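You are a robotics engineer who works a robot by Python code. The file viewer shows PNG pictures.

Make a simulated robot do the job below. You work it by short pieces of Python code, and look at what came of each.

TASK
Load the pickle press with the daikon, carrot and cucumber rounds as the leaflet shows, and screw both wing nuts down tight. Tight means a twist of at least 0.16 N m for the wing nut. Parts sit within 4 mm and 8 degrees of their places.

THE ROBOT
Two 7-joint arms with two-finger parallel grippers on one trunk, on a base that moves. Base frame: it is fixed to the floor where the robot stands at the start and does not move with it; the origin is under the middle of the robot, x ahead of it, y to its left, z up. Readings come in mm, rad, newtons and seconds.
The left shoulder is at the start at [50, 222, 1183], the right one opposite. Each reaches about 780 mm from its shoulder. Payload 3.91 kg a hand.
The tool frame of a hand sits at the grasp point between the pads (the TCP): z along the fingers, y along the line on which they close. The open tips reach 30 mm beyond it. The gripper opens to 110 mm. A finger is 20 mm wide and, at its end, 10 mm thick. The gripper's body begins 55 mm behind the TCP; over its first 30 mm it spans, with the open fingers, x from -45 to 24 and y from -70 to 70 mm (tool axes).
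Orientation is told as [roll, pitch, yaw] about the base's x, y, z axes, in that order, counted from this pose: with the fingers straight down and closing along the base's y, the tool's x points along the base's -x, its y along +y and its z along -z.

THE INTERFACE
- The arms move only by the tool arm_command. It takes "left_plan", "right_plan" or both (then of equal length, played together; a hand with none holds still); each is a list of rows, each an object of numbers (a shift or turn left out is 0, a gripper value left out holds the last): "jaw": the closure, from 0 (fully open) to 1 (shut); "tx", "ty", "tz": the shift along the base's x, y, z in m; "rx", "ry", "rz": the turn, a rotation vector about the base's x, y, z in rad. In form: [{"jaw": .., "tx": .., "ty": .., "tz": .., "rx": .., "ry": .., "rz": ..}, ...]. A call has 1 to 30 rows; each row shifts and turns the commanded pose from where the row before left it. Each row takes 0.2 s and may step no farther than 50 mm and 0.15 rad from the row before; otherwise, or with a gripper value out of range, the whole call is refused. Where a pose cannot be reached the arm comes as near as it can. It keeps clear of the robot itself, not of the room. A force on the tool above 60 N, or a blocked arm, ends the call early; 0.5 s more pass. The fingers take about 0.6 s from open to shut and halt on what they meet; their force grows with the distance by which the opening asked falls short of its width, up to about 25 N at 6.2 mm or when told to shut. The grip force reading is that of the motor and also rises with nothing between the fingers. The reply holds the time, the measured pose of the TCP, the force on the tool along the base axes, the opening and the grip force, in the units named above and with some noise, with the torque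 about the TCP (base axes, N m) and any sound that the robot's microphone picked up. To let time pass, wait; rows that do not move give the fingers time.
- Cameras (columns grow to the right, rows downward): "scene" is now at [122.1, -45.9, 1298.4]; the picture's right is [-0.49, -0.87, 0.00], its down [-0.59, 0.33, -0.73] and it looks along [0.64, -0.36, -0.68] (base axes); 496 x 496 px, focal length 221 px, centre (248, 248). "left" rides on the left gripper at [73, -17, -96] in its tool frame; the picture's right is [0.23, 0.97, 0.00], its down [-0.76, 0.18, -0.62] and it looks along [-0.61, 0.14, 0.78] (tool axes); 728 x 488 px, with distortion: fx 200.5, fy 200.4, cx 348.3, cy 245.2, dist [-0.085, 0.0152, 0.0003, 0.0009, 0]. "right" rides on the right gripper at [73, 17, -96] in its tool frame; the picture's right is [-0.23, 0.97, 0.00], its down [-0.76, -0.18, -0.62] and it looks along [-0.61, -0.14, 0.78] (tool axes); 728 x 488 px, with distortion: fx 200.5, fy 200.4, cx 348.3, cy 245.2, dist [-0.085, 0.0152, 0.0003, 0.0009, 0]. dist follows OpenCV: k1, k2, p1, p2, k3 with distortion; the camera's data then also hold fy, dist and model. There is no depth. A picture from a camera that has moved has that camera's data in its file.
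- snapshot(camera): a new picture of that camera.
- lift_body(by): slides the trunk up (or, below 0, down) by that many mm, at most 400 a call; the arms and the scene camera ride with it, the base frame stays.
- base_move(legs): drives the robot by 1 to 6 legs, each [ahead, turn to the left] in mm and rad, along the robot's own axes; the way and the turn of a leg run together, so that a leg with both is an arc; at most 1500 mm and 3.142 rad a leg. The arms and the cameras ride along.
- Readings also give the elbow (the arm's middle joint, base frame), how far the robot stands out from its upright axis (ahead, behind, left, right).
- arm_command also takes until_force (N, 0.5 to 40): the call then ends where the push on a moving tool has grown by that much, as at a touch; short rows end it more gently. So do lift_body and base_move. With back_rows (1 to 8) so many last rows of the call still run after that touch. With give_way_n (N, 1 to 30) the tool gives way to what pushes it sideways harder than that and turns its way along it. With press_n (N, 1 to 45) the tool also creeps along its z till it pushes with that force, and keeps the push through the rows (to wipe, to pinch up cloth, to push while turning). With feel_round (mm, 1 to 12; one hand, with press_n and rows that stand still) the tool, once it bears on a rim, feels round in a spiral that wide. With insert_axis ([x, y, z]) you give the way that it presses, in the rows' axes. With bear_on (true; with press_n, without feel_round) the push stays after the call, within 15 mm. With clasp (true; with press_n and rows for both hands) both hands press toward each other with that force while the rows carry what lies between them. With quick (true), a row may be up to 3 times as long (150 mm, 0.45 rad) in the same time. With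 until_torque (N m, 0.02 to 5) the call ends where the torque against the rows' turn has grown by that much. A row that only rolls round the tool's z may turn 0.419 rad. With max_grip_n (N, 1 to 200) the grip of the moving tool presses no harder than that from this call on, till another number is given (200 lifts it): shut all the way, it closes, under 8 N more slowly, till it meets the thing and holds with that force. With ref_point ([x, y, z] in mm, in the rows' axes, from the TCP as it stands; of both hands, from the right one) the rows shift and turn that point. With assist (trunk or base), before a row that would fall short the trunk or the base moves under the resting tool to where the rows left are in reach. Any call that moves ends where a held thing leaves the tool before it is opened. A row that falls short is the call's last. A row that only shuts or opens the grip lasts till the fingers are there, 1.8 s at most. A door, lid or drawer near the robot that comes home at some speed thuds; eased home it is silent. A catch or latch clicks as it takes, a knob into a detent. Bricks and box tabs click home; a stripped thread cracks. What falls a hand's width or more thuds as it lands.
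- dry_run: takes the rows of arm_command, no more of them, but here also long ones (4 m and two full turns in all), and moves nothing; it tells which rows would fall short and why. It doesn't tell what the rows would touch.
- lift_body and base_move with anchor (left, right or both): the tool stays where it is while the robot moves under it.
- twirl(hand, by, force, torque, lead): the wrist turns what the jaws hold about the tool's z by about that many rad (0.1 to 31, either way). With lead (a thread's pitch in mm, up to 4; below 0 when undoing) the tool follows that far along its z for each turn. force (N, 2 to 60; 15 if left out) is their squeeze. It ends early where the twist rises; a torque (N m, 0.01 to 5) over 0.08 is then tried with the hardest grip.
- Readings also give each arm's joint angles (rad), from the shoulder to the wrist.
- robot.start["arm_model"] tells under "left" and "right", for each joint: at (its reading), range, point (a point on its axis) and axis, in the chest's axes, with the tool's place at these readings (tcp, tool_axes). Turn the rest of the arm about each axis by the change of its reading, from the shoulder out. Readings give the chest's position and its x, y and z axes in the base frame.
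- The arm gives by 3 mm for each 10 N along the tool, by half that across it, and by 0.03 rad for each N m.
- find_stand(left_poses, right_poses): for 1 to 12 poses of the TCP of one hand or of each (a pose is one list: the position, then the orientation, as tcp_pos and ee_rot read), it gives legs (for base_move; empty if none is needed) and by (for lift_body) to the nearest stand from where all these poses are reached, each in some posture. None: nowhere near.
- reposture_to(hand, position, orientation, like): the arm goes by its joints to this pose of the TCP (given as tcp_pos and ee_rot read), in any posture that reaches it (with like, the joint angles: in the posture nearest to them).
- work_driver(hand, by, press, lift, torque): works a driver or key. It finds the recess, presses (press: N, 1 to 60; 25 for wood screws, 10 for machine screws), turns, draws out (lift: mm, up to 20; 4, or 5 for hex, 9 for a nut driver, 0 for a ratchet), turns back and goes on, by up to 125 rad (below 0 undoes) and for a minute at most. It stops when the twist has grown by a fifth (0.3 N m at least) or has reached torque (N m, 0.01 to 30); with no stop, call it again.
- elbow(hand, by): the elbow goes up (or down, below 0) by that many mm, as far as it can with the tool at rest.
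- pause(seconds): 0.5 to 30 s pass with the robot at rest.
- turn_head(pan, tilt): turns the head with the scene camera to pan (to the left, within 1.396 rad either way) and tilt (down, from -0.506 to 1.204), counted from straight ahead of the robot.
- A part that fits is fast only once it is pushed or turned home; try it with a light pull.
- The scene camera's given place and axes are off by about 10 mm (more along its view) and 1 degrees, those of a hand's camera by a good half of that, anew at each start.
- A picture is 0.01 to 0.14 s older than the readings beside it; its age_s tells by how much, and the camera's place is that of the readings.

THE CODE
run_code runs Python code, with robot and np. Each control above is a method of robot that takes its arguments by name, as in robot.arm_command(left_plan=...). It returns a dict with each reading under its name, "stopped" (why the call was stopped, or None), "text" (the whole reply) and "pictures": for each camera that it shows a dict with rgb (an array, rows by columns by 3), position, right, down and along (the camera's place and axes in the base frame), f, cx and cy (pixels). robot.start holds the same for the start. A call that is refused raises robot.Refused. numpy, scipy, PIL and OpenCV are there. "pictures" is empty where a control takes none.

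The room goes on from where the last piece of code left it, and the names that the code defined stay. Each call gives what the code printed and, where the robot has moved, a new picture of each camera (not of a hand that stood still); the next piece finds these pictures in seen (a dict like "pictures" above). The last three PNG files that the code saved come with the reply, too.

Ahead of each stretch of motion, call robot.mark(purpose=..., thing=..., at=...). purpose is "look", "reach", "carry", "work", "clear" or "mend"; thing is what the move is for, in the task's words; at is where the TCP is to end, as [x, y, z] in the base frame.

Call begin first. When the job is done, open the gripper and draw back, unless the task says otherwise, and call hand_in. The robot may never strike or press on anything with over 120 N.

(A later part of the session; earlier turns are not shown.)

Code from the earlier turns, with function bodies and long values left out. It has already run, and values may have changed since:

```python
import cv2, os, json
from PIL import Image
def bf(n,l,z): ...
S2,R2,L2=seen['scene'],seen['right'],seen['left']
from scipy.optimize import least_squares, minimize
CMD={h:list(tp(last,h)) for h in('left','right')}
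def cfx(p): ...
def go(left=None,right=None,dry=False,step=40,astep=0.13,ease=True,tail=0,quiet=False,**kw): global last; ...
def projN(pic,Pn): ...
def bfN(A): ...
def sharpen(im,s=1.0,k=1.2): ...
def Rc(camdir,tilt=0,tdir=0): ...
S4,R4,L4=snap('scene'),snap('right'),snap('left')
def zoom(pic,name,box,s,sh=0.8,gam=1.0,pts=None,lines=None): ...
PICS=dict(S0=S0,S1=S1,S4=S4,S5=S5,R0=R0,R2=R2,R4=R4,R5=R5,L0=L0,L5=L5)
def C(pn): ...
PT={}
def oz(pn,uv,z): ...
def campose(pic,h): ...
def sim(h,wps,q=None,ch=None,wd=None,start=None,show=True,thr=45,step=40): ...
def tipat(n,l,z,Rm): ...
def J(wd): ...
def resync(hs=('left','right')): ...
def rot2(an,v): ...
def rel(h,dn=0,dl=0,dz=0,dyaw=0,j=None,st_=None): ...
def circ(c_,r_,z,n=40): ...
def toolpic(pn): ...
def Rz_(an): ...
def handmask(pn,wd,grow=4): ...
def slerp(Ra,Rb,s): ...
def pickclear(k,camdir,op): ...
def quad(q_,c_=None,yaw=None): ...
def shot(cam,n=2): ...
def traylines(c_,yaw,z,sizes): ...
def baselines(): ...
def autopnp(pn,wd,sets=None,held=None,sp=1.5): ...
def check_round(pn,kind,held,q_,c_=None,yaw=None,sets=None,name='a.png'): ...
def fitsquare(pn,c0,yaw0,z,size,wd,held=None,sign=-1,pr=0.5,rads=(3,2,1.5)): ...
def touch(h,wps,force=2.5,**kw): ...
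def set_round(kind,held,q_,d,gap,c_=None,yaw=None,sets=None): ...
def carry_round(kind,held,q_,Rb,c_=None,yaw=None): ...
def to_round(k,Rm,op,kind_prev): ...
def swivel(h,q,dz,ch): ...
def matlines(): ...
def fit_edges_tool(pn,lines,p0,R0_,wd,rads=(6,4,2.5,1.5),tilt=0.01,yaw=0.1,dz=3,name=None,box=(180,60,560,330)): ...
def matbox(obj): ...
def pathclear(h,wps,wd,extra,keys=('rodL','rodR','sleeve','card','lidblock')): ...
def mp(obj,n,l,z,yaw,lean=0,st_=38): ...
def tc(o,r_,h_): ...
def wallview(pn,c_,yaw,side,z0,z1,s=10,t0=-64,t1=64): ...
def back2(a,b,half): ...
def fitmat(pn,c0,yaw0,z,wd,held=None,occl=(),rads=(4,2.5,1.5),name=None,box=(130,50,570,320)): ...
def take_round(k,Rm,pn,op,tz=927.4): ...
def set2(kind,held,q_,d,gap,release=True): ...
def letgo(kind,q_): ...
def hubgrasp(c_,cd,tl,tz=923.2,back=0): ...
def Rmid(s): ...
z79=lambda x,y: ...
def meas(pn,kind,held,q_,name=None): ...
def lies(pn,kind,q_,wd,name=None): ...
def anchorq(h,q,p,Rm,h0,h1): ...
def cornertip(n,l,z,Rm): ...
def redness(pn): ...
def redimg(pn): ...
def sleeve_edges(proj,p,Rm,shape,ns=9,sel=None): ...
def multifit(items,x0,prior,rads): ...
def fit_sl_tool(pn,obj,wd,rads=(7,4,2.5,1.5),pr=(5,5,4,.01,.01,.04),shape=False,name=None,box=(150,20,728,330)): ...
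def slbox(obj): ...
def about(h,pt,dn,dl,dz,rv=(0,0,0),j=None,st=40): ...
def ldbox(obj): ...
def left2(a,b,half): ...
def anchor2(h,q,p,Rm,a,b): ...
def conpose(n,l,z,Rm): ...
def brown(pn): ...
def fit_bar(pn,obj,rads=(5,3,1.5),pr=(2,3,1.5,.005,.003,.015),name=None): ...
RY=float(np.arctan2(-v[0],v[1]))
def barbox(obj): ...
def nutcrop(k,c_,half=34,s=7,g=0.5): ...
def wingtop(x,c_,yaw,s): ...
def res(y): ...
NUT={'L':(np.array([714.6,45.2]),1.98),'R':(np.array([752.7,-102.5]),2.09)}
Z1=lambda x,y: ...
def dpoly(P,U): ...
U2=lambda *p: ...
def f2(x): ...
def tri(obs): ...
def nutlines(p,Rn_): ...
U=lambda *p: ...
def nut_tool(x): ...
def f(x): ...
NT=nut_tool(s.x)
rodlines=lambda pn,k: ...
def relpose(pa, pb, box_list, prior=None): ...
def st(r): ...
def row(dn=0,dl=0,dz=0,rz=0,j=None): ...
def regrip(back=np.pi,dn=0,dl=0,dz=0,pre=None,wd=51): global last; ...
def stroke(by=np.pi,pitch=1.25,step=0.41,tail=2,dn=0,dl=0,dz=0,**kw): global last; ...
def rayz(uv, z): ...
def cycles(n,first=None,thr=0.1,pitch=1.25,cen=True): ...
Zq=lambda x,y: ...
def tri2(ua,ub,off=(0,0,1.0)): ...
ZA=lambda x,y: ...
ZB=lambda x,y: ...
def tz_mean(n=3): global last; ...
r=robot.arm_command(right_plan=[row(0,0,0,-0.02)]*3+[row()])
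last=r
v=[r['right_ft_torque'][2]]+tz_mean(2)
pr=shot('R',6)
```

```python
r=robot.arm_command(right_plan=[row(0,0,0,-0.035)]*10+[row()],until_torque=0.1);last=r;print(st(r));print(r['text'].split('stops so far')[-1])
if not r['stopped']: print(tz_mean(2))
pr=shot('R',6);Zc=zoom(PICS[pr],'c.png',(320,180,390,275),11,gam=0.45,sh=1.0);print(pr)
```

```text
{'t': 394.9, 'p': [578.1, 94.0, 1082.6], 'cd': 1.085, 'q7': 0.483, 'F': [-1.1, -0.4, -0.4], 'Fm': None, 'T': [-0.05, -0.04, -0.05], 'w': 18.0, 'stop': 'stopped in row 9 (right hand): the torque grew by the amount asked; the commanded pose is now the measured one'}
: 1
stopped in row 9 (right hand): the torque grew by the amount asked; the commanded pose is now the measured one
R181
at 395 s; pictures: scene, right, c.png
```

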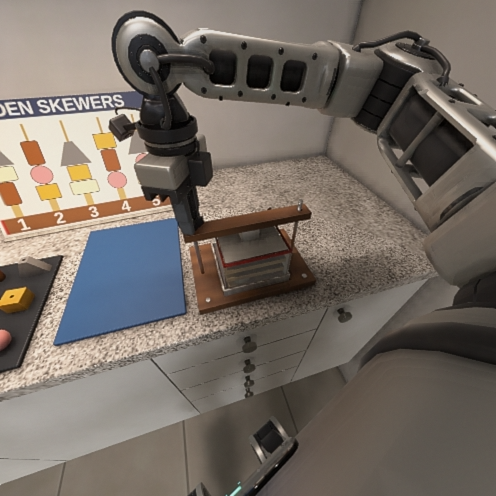

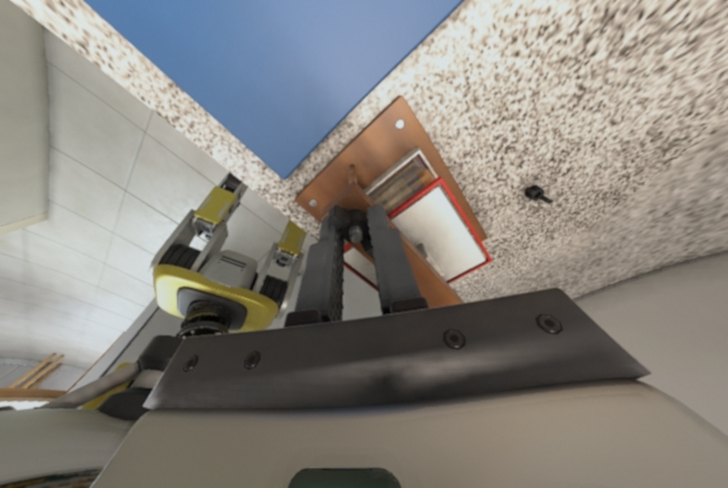

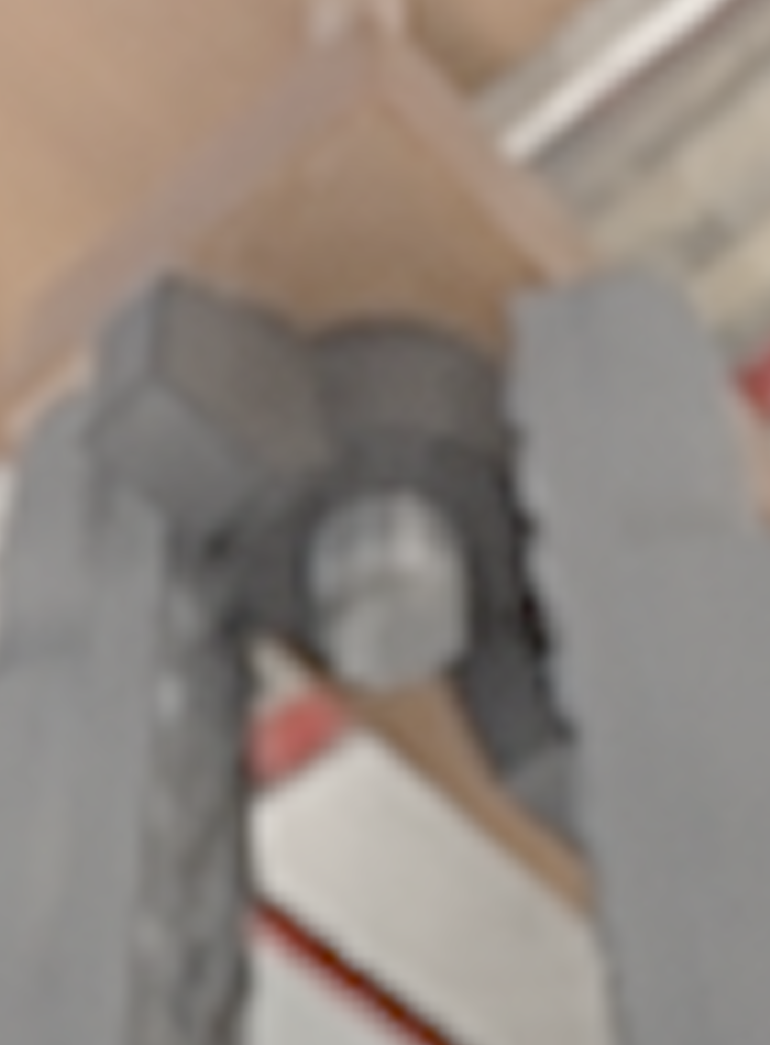

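```python
for p_,nm in (('R181','a.png'),('R158','b.png'),('R169','c.png')):
    u=projN(C(p_),bfN(np.array([[752.7,-102.5,920.5]])))[0];b=(int(u[0])-22,int(u[1])-22,int(u[0])+22,int(u[1])+22);print(p_,u.round(1),b)
    zoom(PICS[p_],nm,b,14,gam=0.55,lines=[projN(C(p_),l) for l in nutlines(bf(752.7,-102.5,909.8),Rz_(2.09))])
resync(['right'])
c_,cd=NUT['R'];Rn=Rc(cd);R0_=CMD['right'][1];t0=cfx(CMD['right'][0]);print(t0)
w=[(tipat(t0[0],t0[1],1080,R0_),R0_,None,20),(tipat(630,50,1096,slerp(R0_,Rn,.3)),slerp(R0_,Rn,.3),J(34)),(tipat(725,-65,1050,slerp(R0_,Rn,.8)),slerp(R0_,Rn,.8),J(34)),(tipat(c_[0],c_[1],985,Rn),Rn,J(34)),(tipat(*c_,942,Rn),Rn,J(34),24)]
wg=[(tipat(*c_,913,Rn),Rn,J(30))]
sim('right',w+wg,thr=45,wd=36);go(right=w+wg,dry=True)
```

```text
R181 [539.3 194.2] (517, 172, 561, 216)
R158 [490.7 214. ] (468, 192, 512, 236)
R169 [195.7 223.7] (173, 201, 217, 245)
[ 577.79   94.58 1082.63]
right 14 rows; q [ 1.6   0.98 -1.77  1.36 -1.52  1.4  -1.37] elb [ 526. -274. 1182.] maxerr 0.0 {'rodL': (13, 'tip', 0), 'bar': (16, 'tip', 0)}
14 rows: every row is in reach
at 395 s; pictures: scene, a.png, b.png, c.png
```

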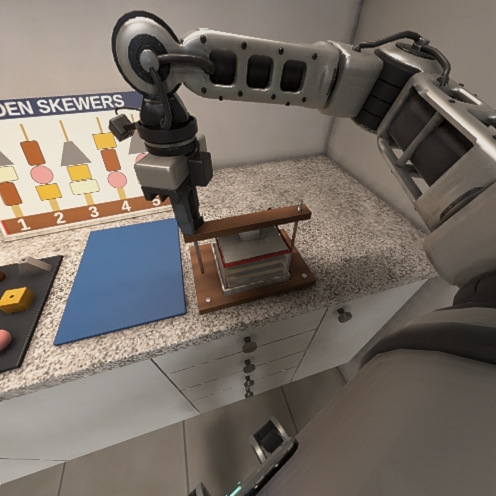

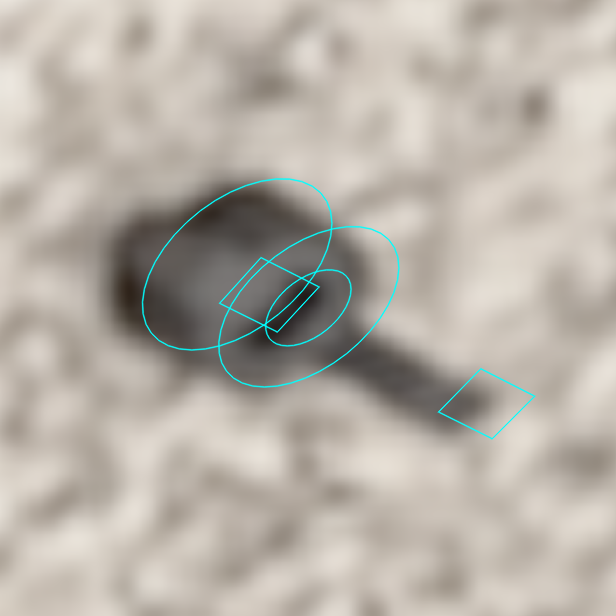

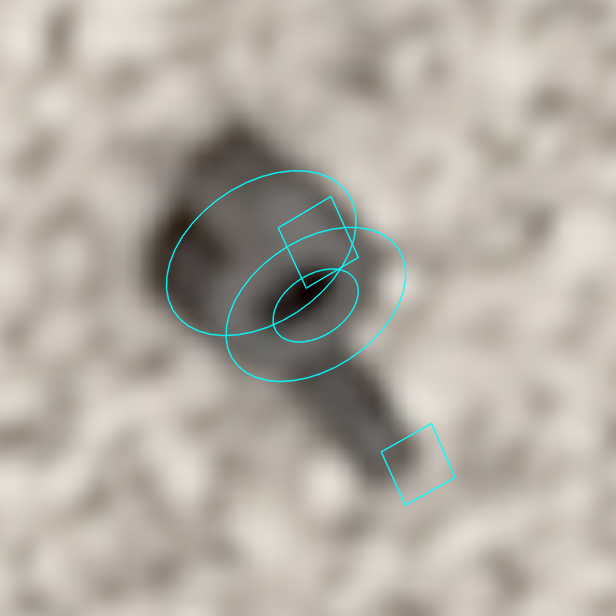

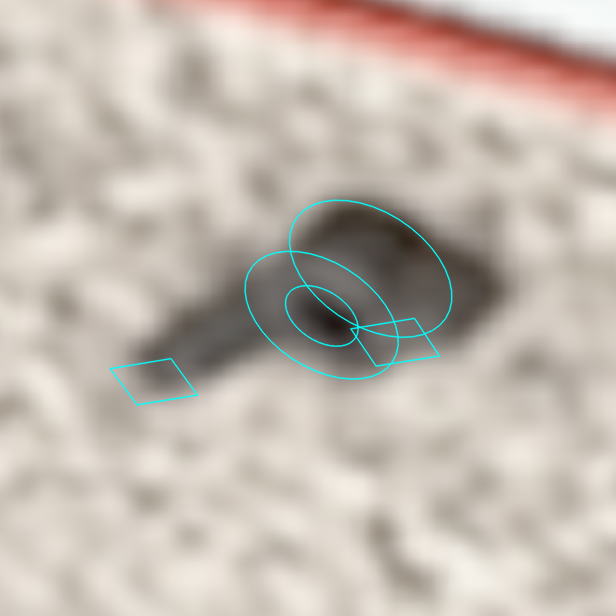

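```python
NUT['R']=((750.8,-101.0),2.09);c_,cd=NUT['R']
w[3]=(tipat(c_[0],c_[1],985,Rn),Rn,J(34));w[4]=(tipat(*c_,942,Rn),Rn,J(34),24)
robot.mark(purpose='clear',thing='left wing nut',at=[float(v) for v in w[0][0]])
r=robot.arm_command(right_plan=[dict(jaw=J(40))]);last=r;print(st(r))
pL=shot('R',8);zoom(PICS[pL],'c.png',(315,175,395,275),10,gam=0.45,sh=1.0);print(pL)
robot.mark(purpose='reach',thing='right wing nut',at=[float(v) for v in tipat(*c_,913,Rn)])
r=go(right=w,tail=1)
pr=shot('R',6);Zm=zoom(PICS[pr],'a.png',(325,175,390,245),14,gam=0.5);print(pr,cfx(campose(PICS[pr],'right')[0]).round(1))
Z4=zoom(PICS[pr],'b.png',(0,0,330,300),3.2,gam=0.8,pts=[projN(C(pr),bfN(np.array([PT[k]])))[0] for k in ('sBR','sBL','bBL','bBR','vBL','vBR')])
```

```text
{'t': 395.4, 'p': [578.1, 94.0, 1082.6], 'cd': 1.085, 'q7': 0.483, 'F': [0.1, 0.4, -0.3], 'Fm': [-0.18, 0.28, -0.22], 'T': [0.0, 0.02, 0.02], 'w': 40.3, 'stop': None}
R182
right cf [751.7 -98.1 970.4] rpy [-0.001, -0.003, -1.047] F [0.2, -0.4, 0.0] T [0.0, 0.0, -0.02] w 34.3 gf 0.0 q [1.496, 0.993, -1.539, 1.374, -1.606, 1.532, -1.363] elb [ 523. -277. 1174.]
t 398.4 chestz 1183.7 stopped None ["right joints allow a turn about the tool's z of: [4.363, -1.571]", 'stops so far: 1']
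R183 [751.3 -99.7 968.8]
Traceback (most recent call last):
  File "code213", line 9, in <module>
    Z4=zoom(PICS[pr],'b.png',(0,0,330,300),3.2,gam=0.8,pts=[projN(C(pr),bfN(np.array([PT[k]])))[0] for k in ('sBR','sBL','bBL','bBR','vBL','vBR')])
  File "code25", line 9, in zoom
    cv2.drawMarker(o,(int(round((p[0]-x0)*s)),int(round((p[1]-y0)*s))),(0,255,255),cv2.MARKER_CROSS,9,1)
    ~~~~~~~~~~~~~~^^^^^^^^^^^^^^^^^^^^^^^^^^^^^^^^^^^^^^^^^^^^^^^^^^^^^^^^^^^^^^^^^^^^^^^^^^^^^^^^^^^^^^
cv2.error: OpenCV(4.12.0) :-1: error: (-5:Bad argument) in function 'drawMarker'
> Overload resolution failed:
>  - Can't parse 'position'. Sequence item with index 1 has a wrong type
>  - Can't parse 'position'. Sequence item with index 1 has a wrong type
at 398 s; pictures: scene, right, c.png, a.png
```

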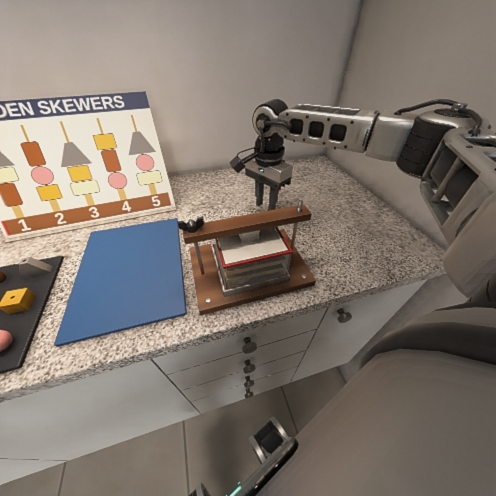

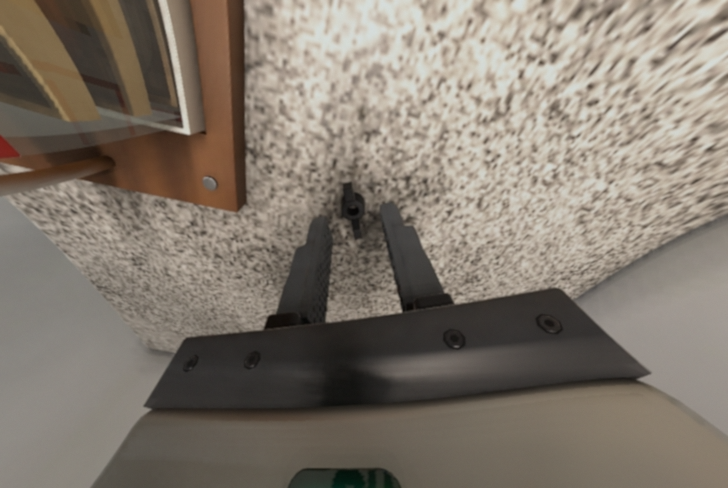

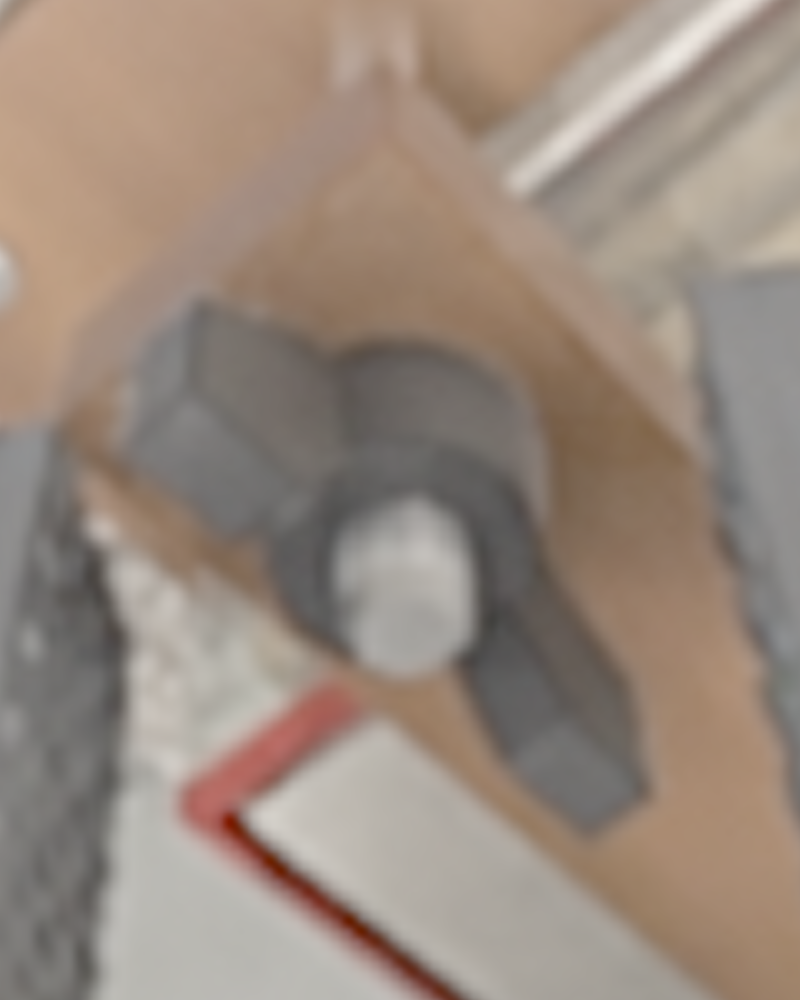

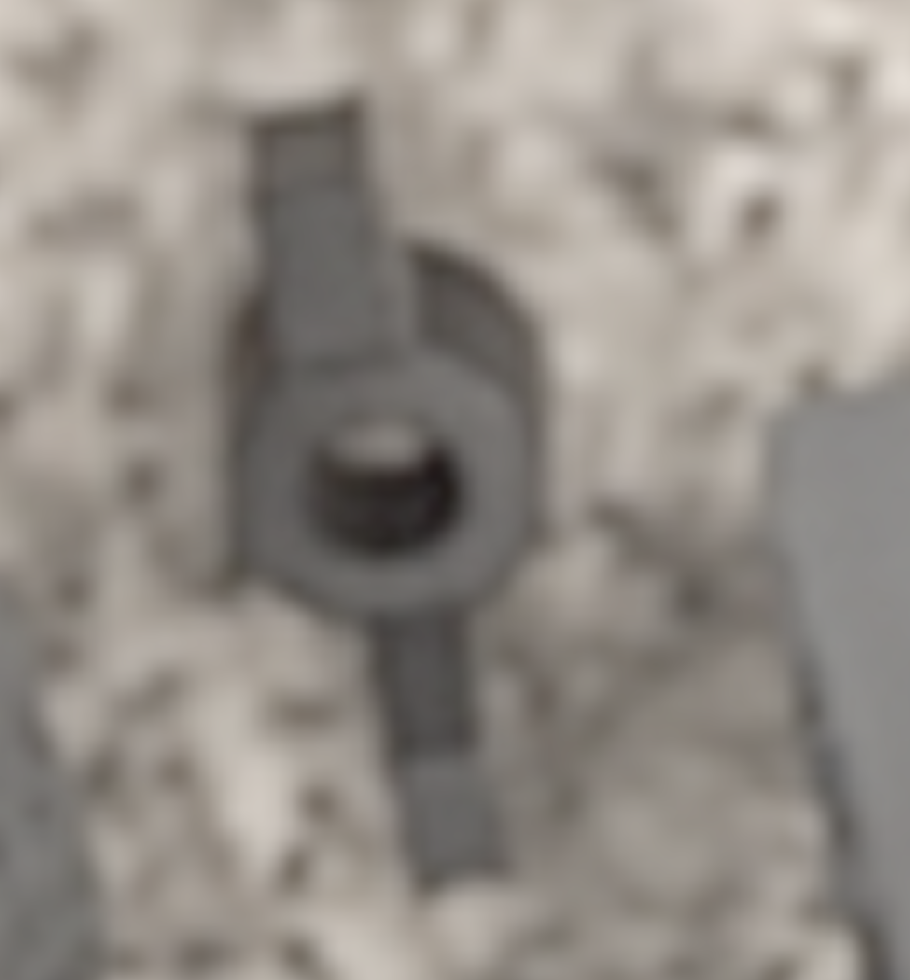

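```python
Z4=zoom(PICS[pr],'b.png',(70,90,290,240),4.5,gam=0.8,pts=[projN(C(pr),bfN(np.array([PT[k]])))[0] for k in ('sBR','bBR','rodR0')])
Zm=lambda x,y:(325+x/14,175+y/14)
for z in (920,921.5,923): print(z,oz(pr,Zm(386,487),z))
print(oz(pr,Zm(420,895),930),oz(pr,Zm(512,878),930),oz(pr,Zm(262,197),930),oz(pr,Zm(368,180),930))
print(cfx(CMD['right'][0]))
```

```text
920 [ 750.4 -100.3  920. ]
921.5 [750.2 -99.6 921.5]
923 [749.9 -98.8 923. ]
[ 757.9 -118.7  930. ] [ 762.3 -116.2  930. ] [738.7 -82.4 930. ] [743.1 -80.2 930. ]
[ 750.8 -101.   972. ]
at 398 s; pictures: b.png
```

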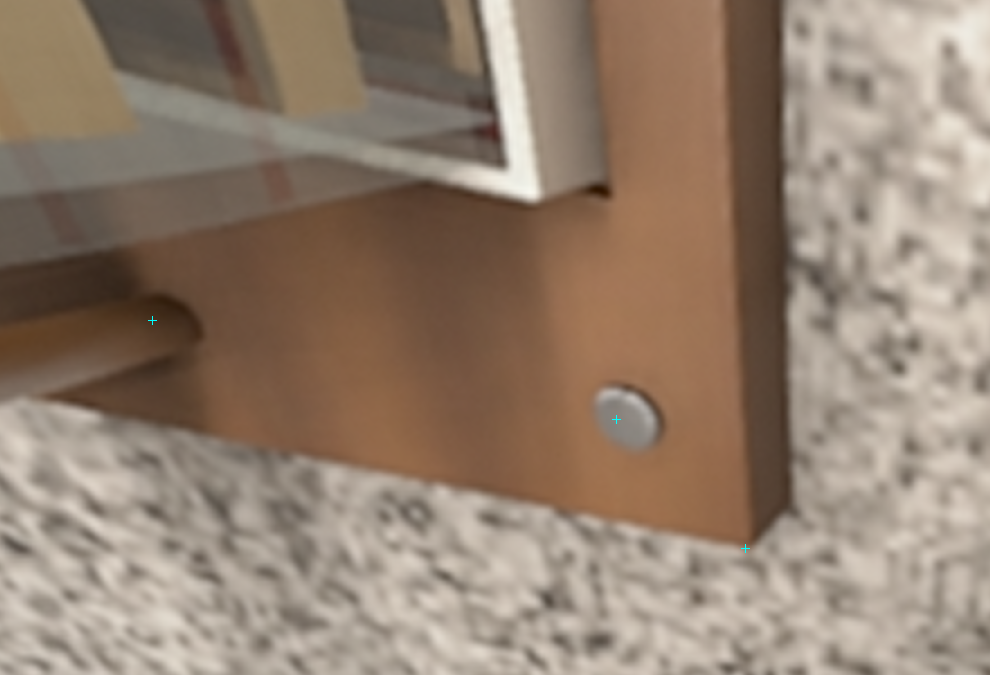

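```python
r=go(right=[rel('right',-0.5,-0.7,-18,-0.03,J(30),14),rel('right',-0.5,-0.7,-27.8,-0.03,J(27),8)],tail=1)
pr=shot('R',6);Zm=zoom(PICS[pr],'a.png',(305,175,405,275),10,gam=0.5,lines=[projN(toolpic(pr),l) for l in nutlines(np.array([0,0,31.5]),np.diag([1,-1,-1.]))]);print(pr,cfx(campose(PICS[pr],'right')[0]).round(1))
zoom(PICS[pr],'b.png',(305,175,405,275),10,gam=0.5)
```

```text
right cf [ 750.5 -100.8  942.4] rpy [0.0, -0.004, -1.079] F [0.3, 0.4, -0.4] T [0.02, 0.0, 0.03] w 27.2 gf 0.0 q [1.445, 0.991, -1.552, 1.365, -1.621, 1.473, -1.337] elb [ 523. -276. 1158.]
t 399.6 chestz 1183.7 stopped None ["right joints allow a turn about the tool's z of: [4.363, -1.571]", 'stops so far: 1']
R184 [ 750.1 -101.7  943.1]
at 400 s; pictures: scene, right, a.png, b.png
```

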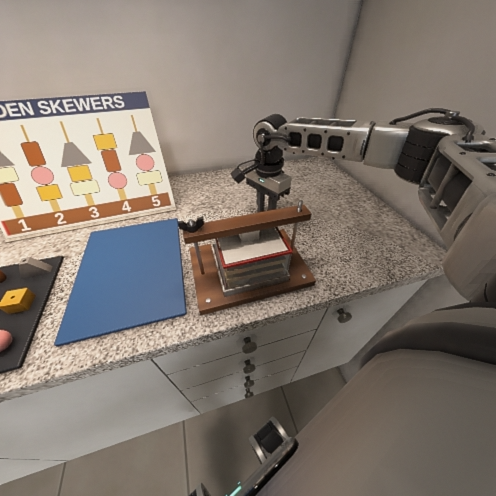

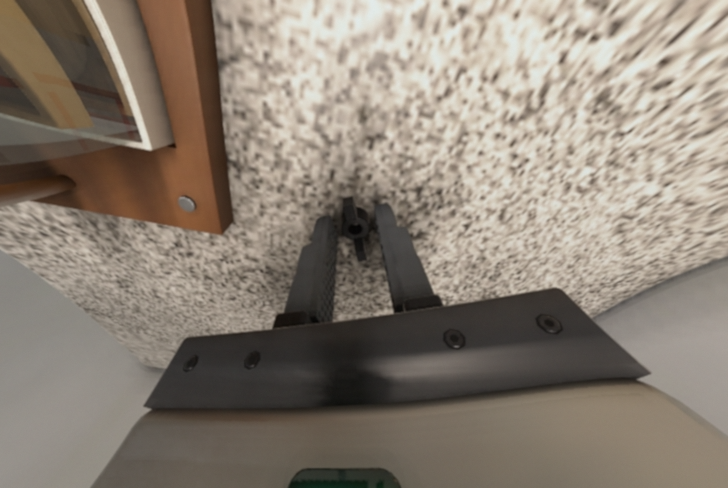

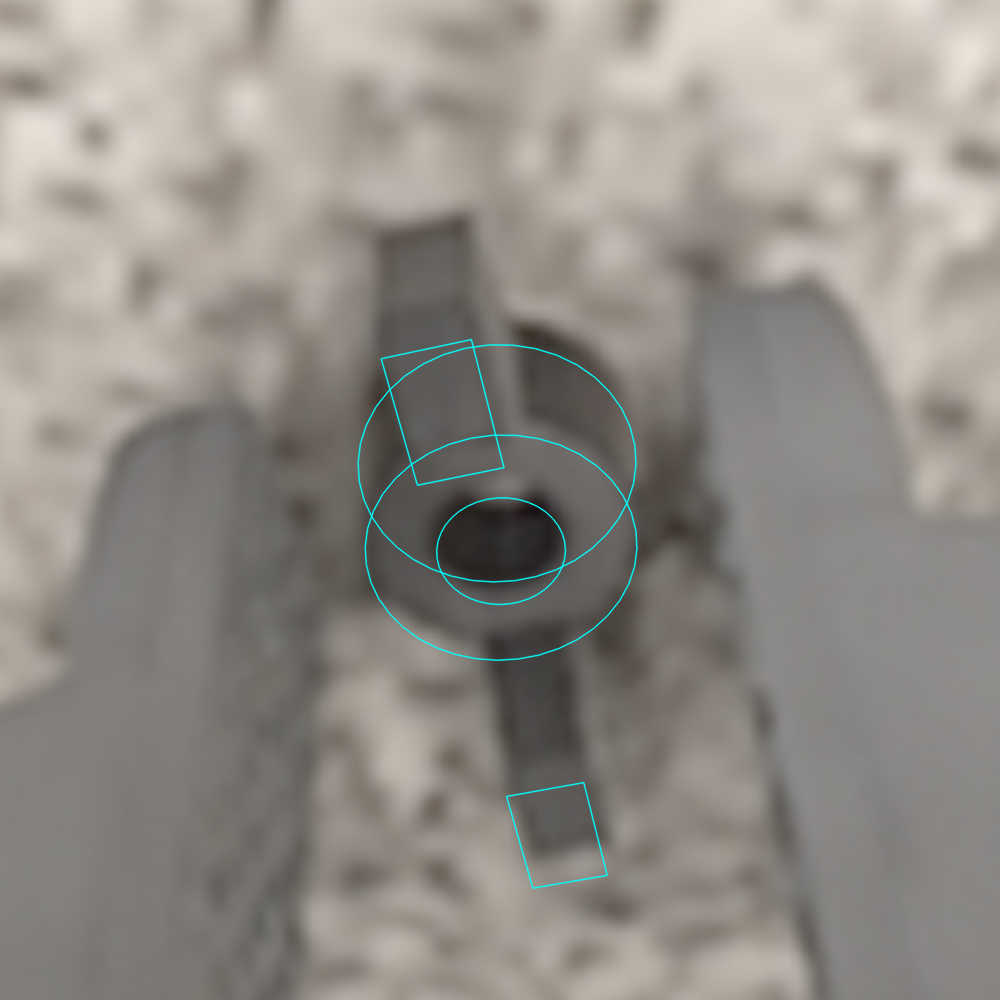

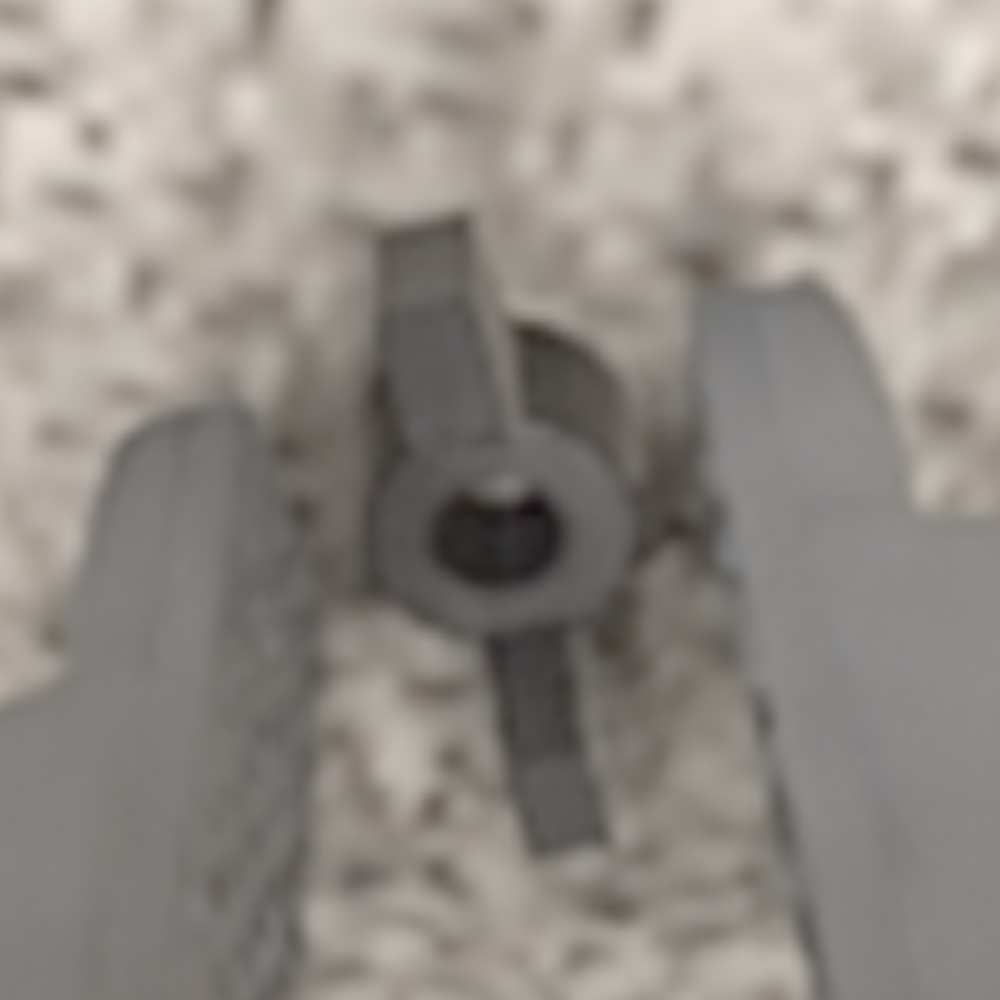

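```python
r=go(right=[rel('right',-0.2,0.4,-1.3,j=J(24))],quiet=True)
r=robot.arm_command(right_plan=[dict(jaw=1.0),row()]);last=r;print(st(r))
pr=shot('R',6);Zm=zoom(PICS[pr],'a.png',(305,175,405,275),10,gam=0.5);print(pr,cfx(campose(PICS[pr],'right')[0]).round(1))
```

```text
{'t': 401.1, 'p': [751.5, -101.0, 942.2], 'cd': 2.062, 'q7': -1.335, 'F': [-0.4, -0.1, 0.2], 'Fm': [0.27, -0.06, -0.14], 'T': [0.02, 0.02, 0.0], 'w': 18.7, 'stop': None}
R185 [ 749.8 -100.4  941.9]
at 401 s; pictures: scene, right, a.png
```

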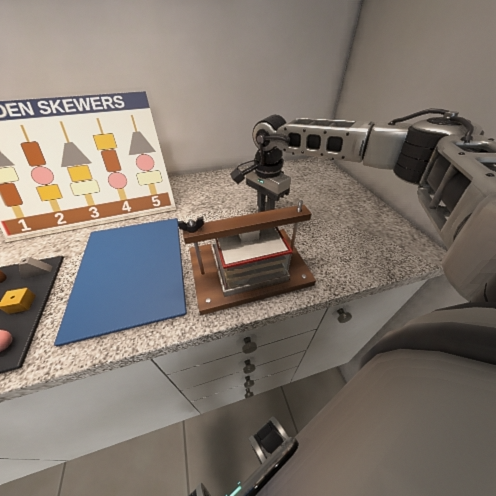

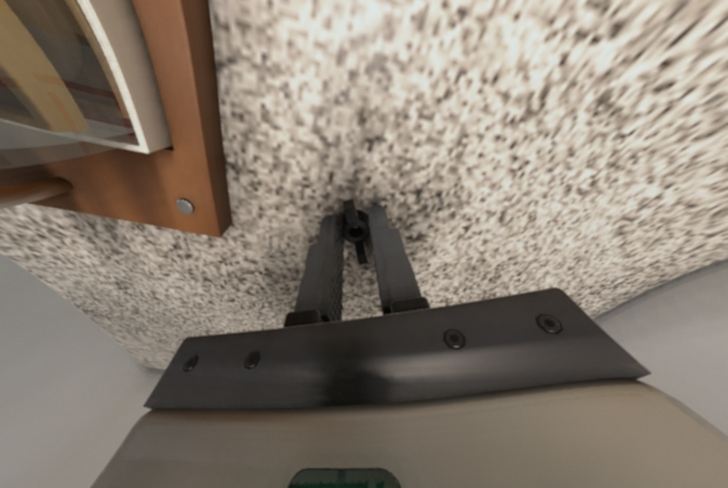

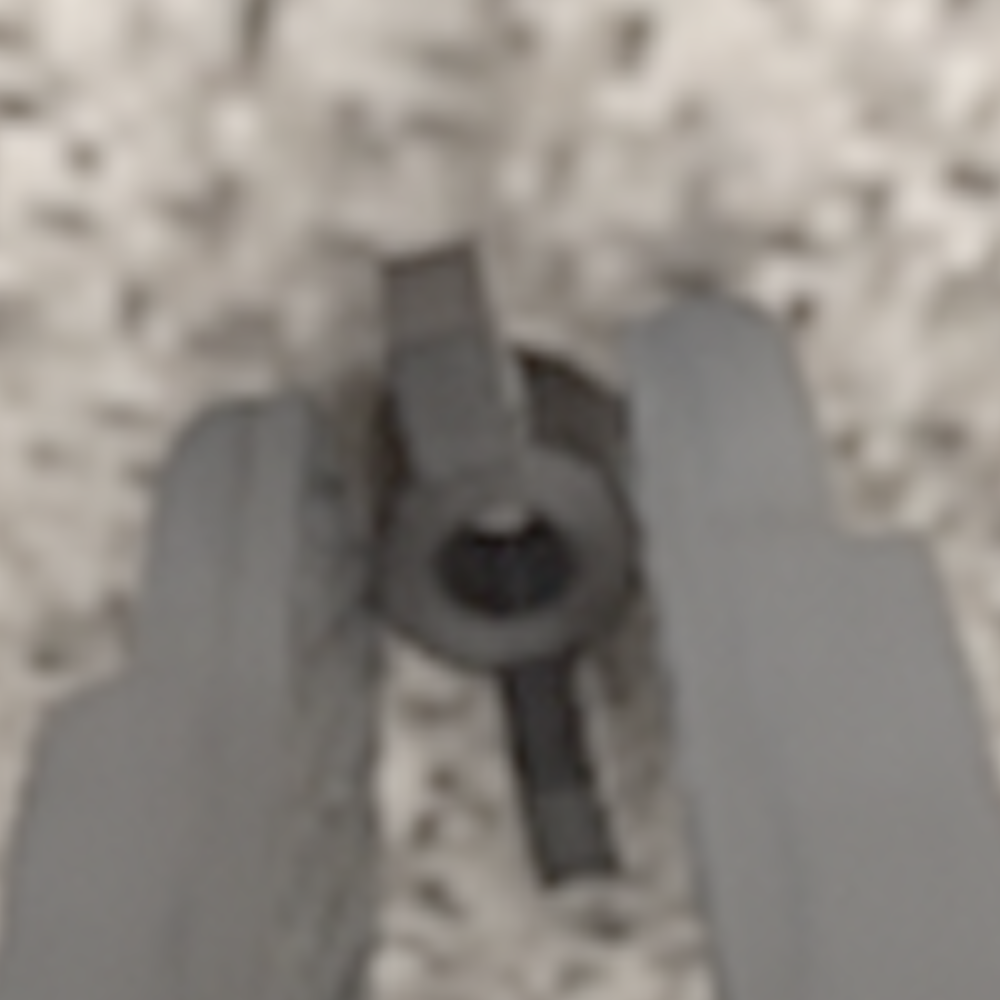

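```python
NT=(np.array([0.3,0.4,31.5]),NT[1])
z5=lambda x,y:(315+x/10,175+y/10);z7=lambda x,y:(320+x/11,180+y/11)
# observations: picture -> (camdir, tcp z reading, dict)
O={'R172':(-0.754,1084.0,dict(top=ZA(441,597),cB=ZA(113,490))),
   'R173':(2.391,1085.0,dict(top=ZB(447,650),cF=ZB(355,108),cB=ZB(756,342),cFb=ZB(345,35),cBb=ZB(735,268))),
   'R177':(1.732,1082.0,dict(top=z7(390,643),cF=z7(83,240),cB=z7(612,205),cFb=z7(92,120),cBb=z7(583,78))),
   'R180':(1.385,1082.2,dict(top=z7(392,643),cB=z7(490,128),cBb=z7(475,30))),
   'R182':(1.085,1082.5,dict(top=z5(408,630),cB=z5(388,132),cF=z5(62,418),cBb=z5(385,55)))}
arcs={'R182':[z5(345,352),z5(400,338),z5(470,355),z5(520,400),z5(548,480)],'R180':[z7(360,332),z7(420,328),z7(490,362)]}
names=list(O);TP={k:toolpic(k) for k in names}
def totool(k,X,off):
    cd=O[k][0];ex=np.array([np.cos(cd),np.sin(cd),0]);ez=np.array([0,0,-1.]);ey=np.cross(ez,ex)
    return (np.atleast_2d(X)-(np.array([0,0,O[k][1]-1068.])+off))@np.c_[ex,ey,ez]
def f(x):
    nb,lb,zb,wb,tb,rb,zn,dz0=x[:8];res=[]
    P=dict(top=np.zeros(3),cB=np.r_[rot2(RY,(nb+wb/2,lb)),zb],cF=np.r_[rot2(RY,(nb-wb/2,lb)),zb]);P['cBb']=P['cB']-[0,0,tb];P['cFb']=P['cF']-[0,0,tb]
    for i,k in enumerate(names):
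        off=x[8+3*i:11+3*i]
        for n_,u in O[k][2].items(): res+=list((projN(TP[k],totool(k,P[n_],off+[0,0,dz0]))[0]-u)/0.5)
        if k in arcs: res+=list(dpoly(projN(TP[k],totool(k,circ((0,0),rb,zn,120),off+[0,0,dz0])),np.array(arcs[k]))/0.4)
        res+=list(off/[0.5,0.5,0.6])
    return np.r_[res,(wb-32)/0.4,(rb-9.5)/0.4]
s=least_squares(f,np.r_[-1,17,-22,32,15,9.5,-20,0,np.zeros(15)],loss='soft_l1',f_scale=1.5)
cov=np.linalg.inv(s.jac.T@s.jac);sd=np.sqrt(np.diag(cov))
print(dict(zip('nb lb zb wb tb rb zn dz0'.split(),zip(s.x[:8].round(2),sd[:8].round(2)))));print('gap',(s.x[6]-s.x[2]).round(2),np.sqrt(cov[6,6]+cov[2,2]-2*cov[2,6]).round(2));print(s.fun.round(1))
ps=shot('S',12);Zs=zoom(PICS[ps],'b.png',(170,205,220,250),18,gam=0.6)
```

```text
{'nb': (np.float64(-1.18), np.float64(0.18)), 'lb': (np.float64(16.34), np.float64(0.24)), 'zb': (np.float64(-22.09), np.float64(0.57)), 'wb': (np.float64(30.88), np.float64(0.28)), 'tb': (np.float64(14.16), np.float64(0.68)), 'rb': (np.float64(9.92), np.float64(0.27)), 'zn': (np.float64(-17.28), np.float64(0.7)), 'dz0': (np.float64(-0.64), np.float64(0.54))}
gap 4.81 0.83
[ 0.1  1.2  0.1 -0.6 -0.6  0.4  0.7 -0.8 -0.1 -1.4  0.7  1.9  4.   0.7 -1.5  0.2 -0.5  0.2 -0.2  0.9  0.7  0.6 -0.5 -2.8 -1.3 -5.1  1.2  1.3 -0.4
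  0.7 -0.4  1.  -0.8  0.  -0.3 -0.  -1.4  0.  -0.1  0.   1.1  0.   0.1  0.9 -0.4 -0.5 -1.5  0.9  1.  -0.5  1.5  0.5  0.2  0.7  0.5  0.   1.   1.1
 -0.2 -0.  -0.3 -2.8  1. ]
at 401 s; pictures: b.png
```

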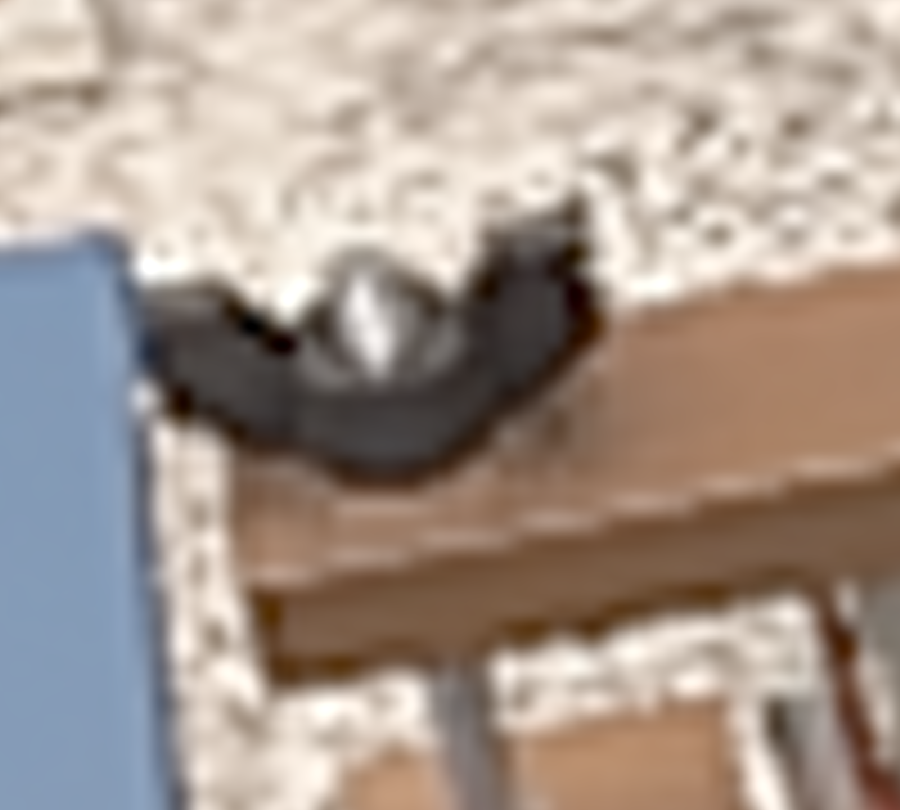

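```python
print(list(PICS.keys()))
import os;print(sorted(os.listdir('.'))[:200])
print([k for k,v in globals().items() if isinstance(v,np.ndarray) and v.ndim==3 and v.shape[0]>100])
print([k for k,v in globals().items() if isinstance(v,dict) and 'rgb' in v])
```

```text
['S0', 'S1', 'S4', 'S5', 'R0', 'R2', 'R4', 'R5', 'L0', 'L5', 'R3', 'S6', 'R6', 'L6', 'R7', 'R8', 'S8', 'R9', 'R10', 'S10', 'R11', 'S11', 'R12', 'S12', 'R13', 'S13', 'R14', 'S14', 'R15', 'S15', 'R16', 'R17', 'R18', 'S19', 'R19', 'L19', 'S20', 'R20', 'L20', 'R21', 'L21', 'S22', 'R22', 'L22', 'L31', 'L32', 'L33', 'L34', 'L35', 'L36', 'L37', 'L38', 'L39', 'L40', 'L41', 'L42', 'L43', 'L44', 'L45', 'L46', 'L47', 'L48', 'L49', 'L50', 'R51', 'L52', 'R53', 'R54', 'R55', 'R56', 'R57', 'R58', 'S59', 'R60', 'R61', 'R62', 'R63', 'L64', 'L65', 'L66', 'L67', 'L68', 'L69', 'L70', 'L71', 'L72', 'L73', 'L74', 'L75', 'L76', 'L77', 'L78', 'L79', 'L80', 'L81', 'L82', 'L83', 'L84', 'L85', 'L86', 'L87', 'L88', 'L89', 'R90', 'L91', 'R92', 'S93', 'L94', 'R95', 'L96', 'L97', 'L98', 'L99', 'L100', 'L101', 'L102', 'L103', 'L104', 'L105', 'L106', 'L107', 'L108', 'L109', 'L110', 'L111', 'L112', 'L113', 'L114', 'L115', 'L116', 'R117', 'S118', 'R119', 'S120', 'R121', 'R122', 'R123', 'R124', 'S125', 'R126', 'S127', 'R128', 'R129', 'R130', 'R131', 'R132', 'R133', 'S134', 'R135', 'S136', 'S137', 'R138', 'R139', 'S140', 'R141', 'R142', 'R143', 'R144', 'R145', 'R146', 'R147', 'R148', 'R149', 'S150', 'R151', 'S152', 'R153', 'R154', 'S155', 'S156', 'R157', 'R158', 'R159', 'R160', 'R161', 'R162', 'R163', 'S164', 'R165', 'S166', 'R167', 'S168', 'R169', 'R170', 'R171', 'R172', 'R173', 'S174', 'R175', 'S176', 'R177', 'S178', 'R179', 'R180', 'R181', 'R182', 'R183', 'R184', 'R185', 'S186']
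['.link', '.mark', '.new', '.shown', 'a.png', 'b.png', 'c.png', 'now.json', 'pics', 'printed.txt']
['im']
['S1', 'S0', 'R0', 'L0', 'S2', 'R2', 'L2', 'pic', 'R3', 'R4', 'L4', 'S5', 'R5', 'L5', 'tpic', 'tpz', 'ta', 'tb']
at 401 s; pictures: none, as the robot has not moved
```

```python
cands={k:PICS[k] for k in ['S0','S1','S4','S5','L0','L5','S6','L6','R3','R4','R5','S19']};cands.update(S2=S2,L2=L2,L4=L4,R2=R2)
sheet=Image.new('RGB',(4*364,4*260));from PIL import ImageDraw
for i,(k,v) in enumerate(cands.items()):
    im_=Image.fromarray(np.clip(v['rgb'],0,255).astype(np.uint8));im_.thumbnail((364,260));sheet.paste(im_,(i%4*364,i//4*260));ImageDraw.Draw(sheet).text((i%4*364+4,i//4*260+4),k,fill=(255,255,0))
sheet.save('a.png')
```

```text
at 401 s; pictures: a.png
```

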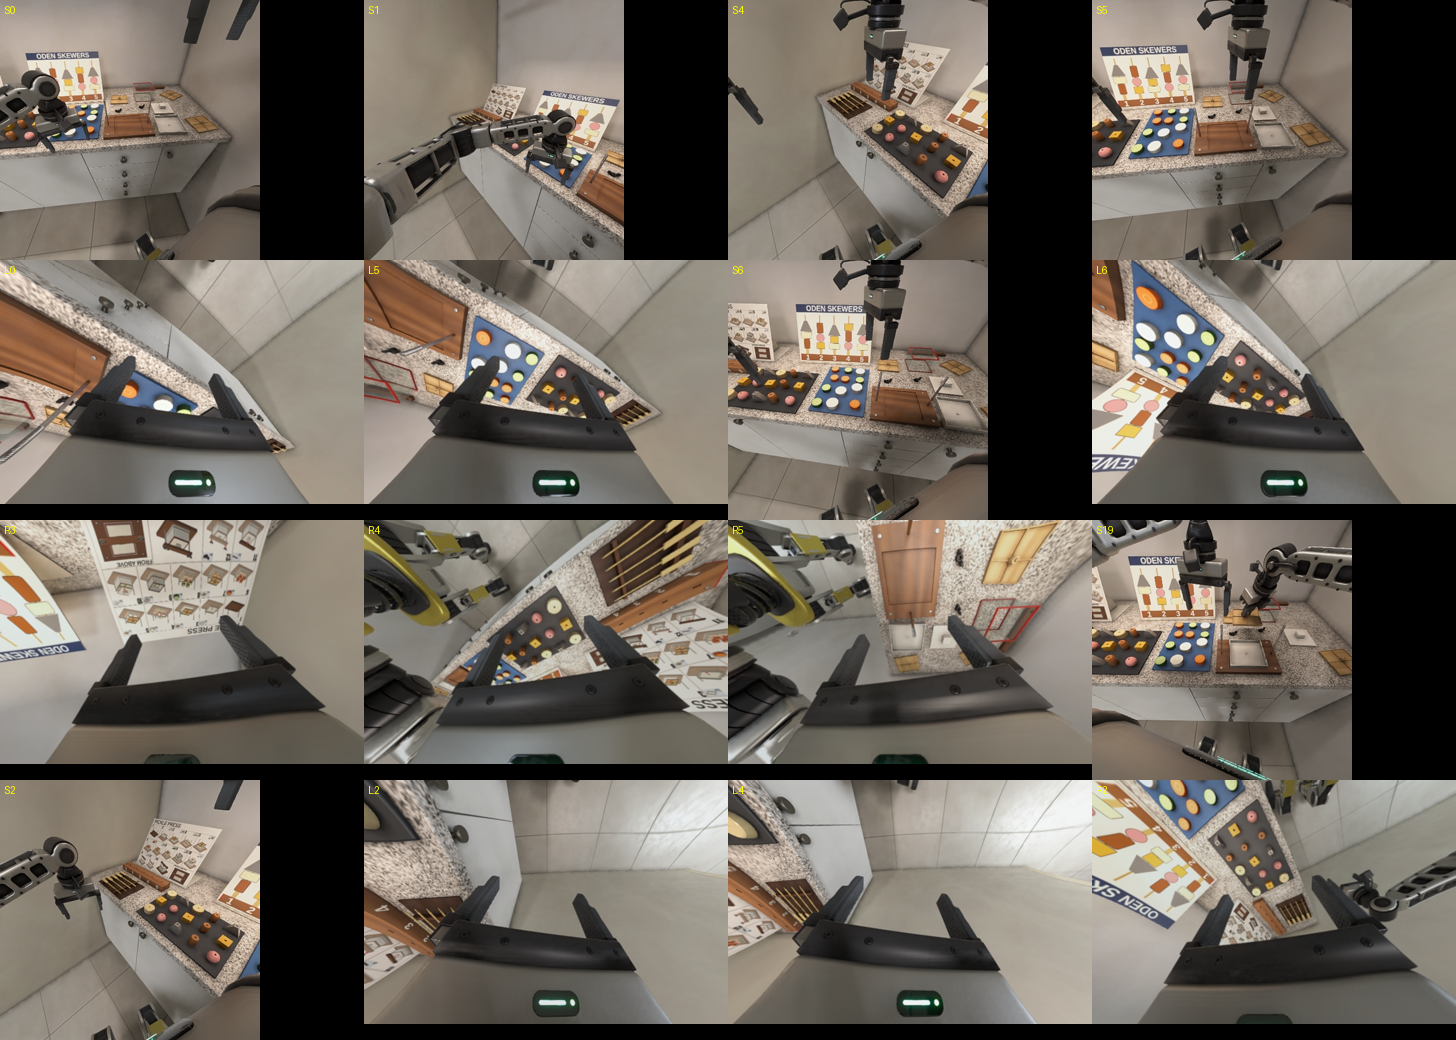

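```python
def rectify(pic,uv,up_uv,fov_px,size,s):
    # virtual pinhole view centred on pixel uv
    K=np.array([[200.5,0,348.3],[0,200.4,245.2],[0,0,1]]);D=np.array([-0.085,0.0152,0.0003,0.0009,0])
    q=cv2.undistortPoints(np.array([[uv,up_uv]],float),K,D)[0];d=np.c_[q,np.ones(2)];d/=np.linalg.norm(d,axis=1)[:,None]
    z=d[0];y=-(d[1]-z*(d[1]@z));y/=np.linalg.norm(y);x=np.cross(y,z)
    X,Y=np.meshgrid(np.arange(size[0])-size[0]/2,np.arange(size[1])-size[1]/2);P=X[...,None]*x+Y[...,None]*y+200*s*z
    U=cv2.projectPoints(P.reshape(-1,3),np.zeros(3),np.zeros(3),K,D)[0].reshape(size[1],size[0],2).astype(np.float32)
    return np.clip(cv2.remap(sharpen(pic['rgb'],1,0.9).astype(np.float32),U[...,0],U[...,1],cv2.INTER_CUBIC),0,255).astype(np.uint8)
Image.fromarray(rectify(PICS['R3'],(352,120),(365,240),0,(1400,1100),4)).save('a.png')
Image.fromarray(rectify(PICS['R3'],(350,45),(365,240),0,(1300,1000),13)).save('b.png')
```

```text
Traceback (most recent call last):
  File "code220", line 9, in <module>
    Image.fromarray(rectify(PICS['R3'],(352,120),(365,240),0,(1400,1100),4)).save('a.png')
                    ~~~~~~~^^^^^^^^^^^^^^^^^^^^^^^^^^^^^^^^^^^^^^^^^^^^^^^^
  File "code220", line 4, in rectify
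    q=cv2.undistortPoints(np.array([[uv,up_uv]],float),K,D)[0];d=np.c_[q,np.ones(2)];d/=np.linalg.norm(d,axis=1)[:,None]
                                                                 ~~~~~^^^^^^^^^^^^^^
ValueError: all the input array dimensions except for the concatenation axis must match exactly, but along dimension 0, the array at index 0 has size 1 and the array at index 1 has size 2
at 401 s; pictures: none, as the robot has not moved
```

```python
def rectify(pic,uv,up_uv,size,s):
    K=np.array([[200.5,0,348.3],[0,200.4,245.2],[0,0,1]]);D=np.array([-0.085,0.0152,0.0003,0.0009,0])
    q=cv2.undistortPoints(np.array([[uv],[up_uv]],float),K,D).reshape(2,2);d=np.c_[q,np.ones(2)];d/=np.linalg.norm(d,axis=1)[:,None]
    z=d[0];y=-(d[1]-z*(d[1]@z));y/=np.linalg.norm(y);x=np.cross(y,z)
    X,Y=np.meshgrid(np.arange(size[0])-size[0]/2,np.arange(size[1])-size[1]/2);P=X[...,None]*x+Y[...,None]*y+200*s*z
    a,b=P[...,0]/P[...,2],P[...,1]/P[...,2];r2=a*a+b*b;k=1+D[0]*r2+D[1]*r2*r2
    u=(200.5*(a*k+2*D[2]*a*b+D[3]*(r2+2*a*a))+348.3).astype(np.float32);v=(200.4*(b*k+D[2]*(r2+2*b*b)+2*D[3]*a*b)+245.2).astype(np.float32)
    return np.clip(cv2.remap(sharpen(pic['rgb'],1,0.9).astype(np.float32),u,v,cv2.INTER_CUBIC),0,255).astype(np.uint8)
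Image.fromarray(rectify(PICS['R3'],(352,120),(365,240),(1400,1100),4)).save('a.png')
Image.fromarray(rectify(PICS['R3'],(350,45),(365,240),(1300,1000),13)).save('b.png')
```

```text
at 401 s; pictures: a.png, b.png
```

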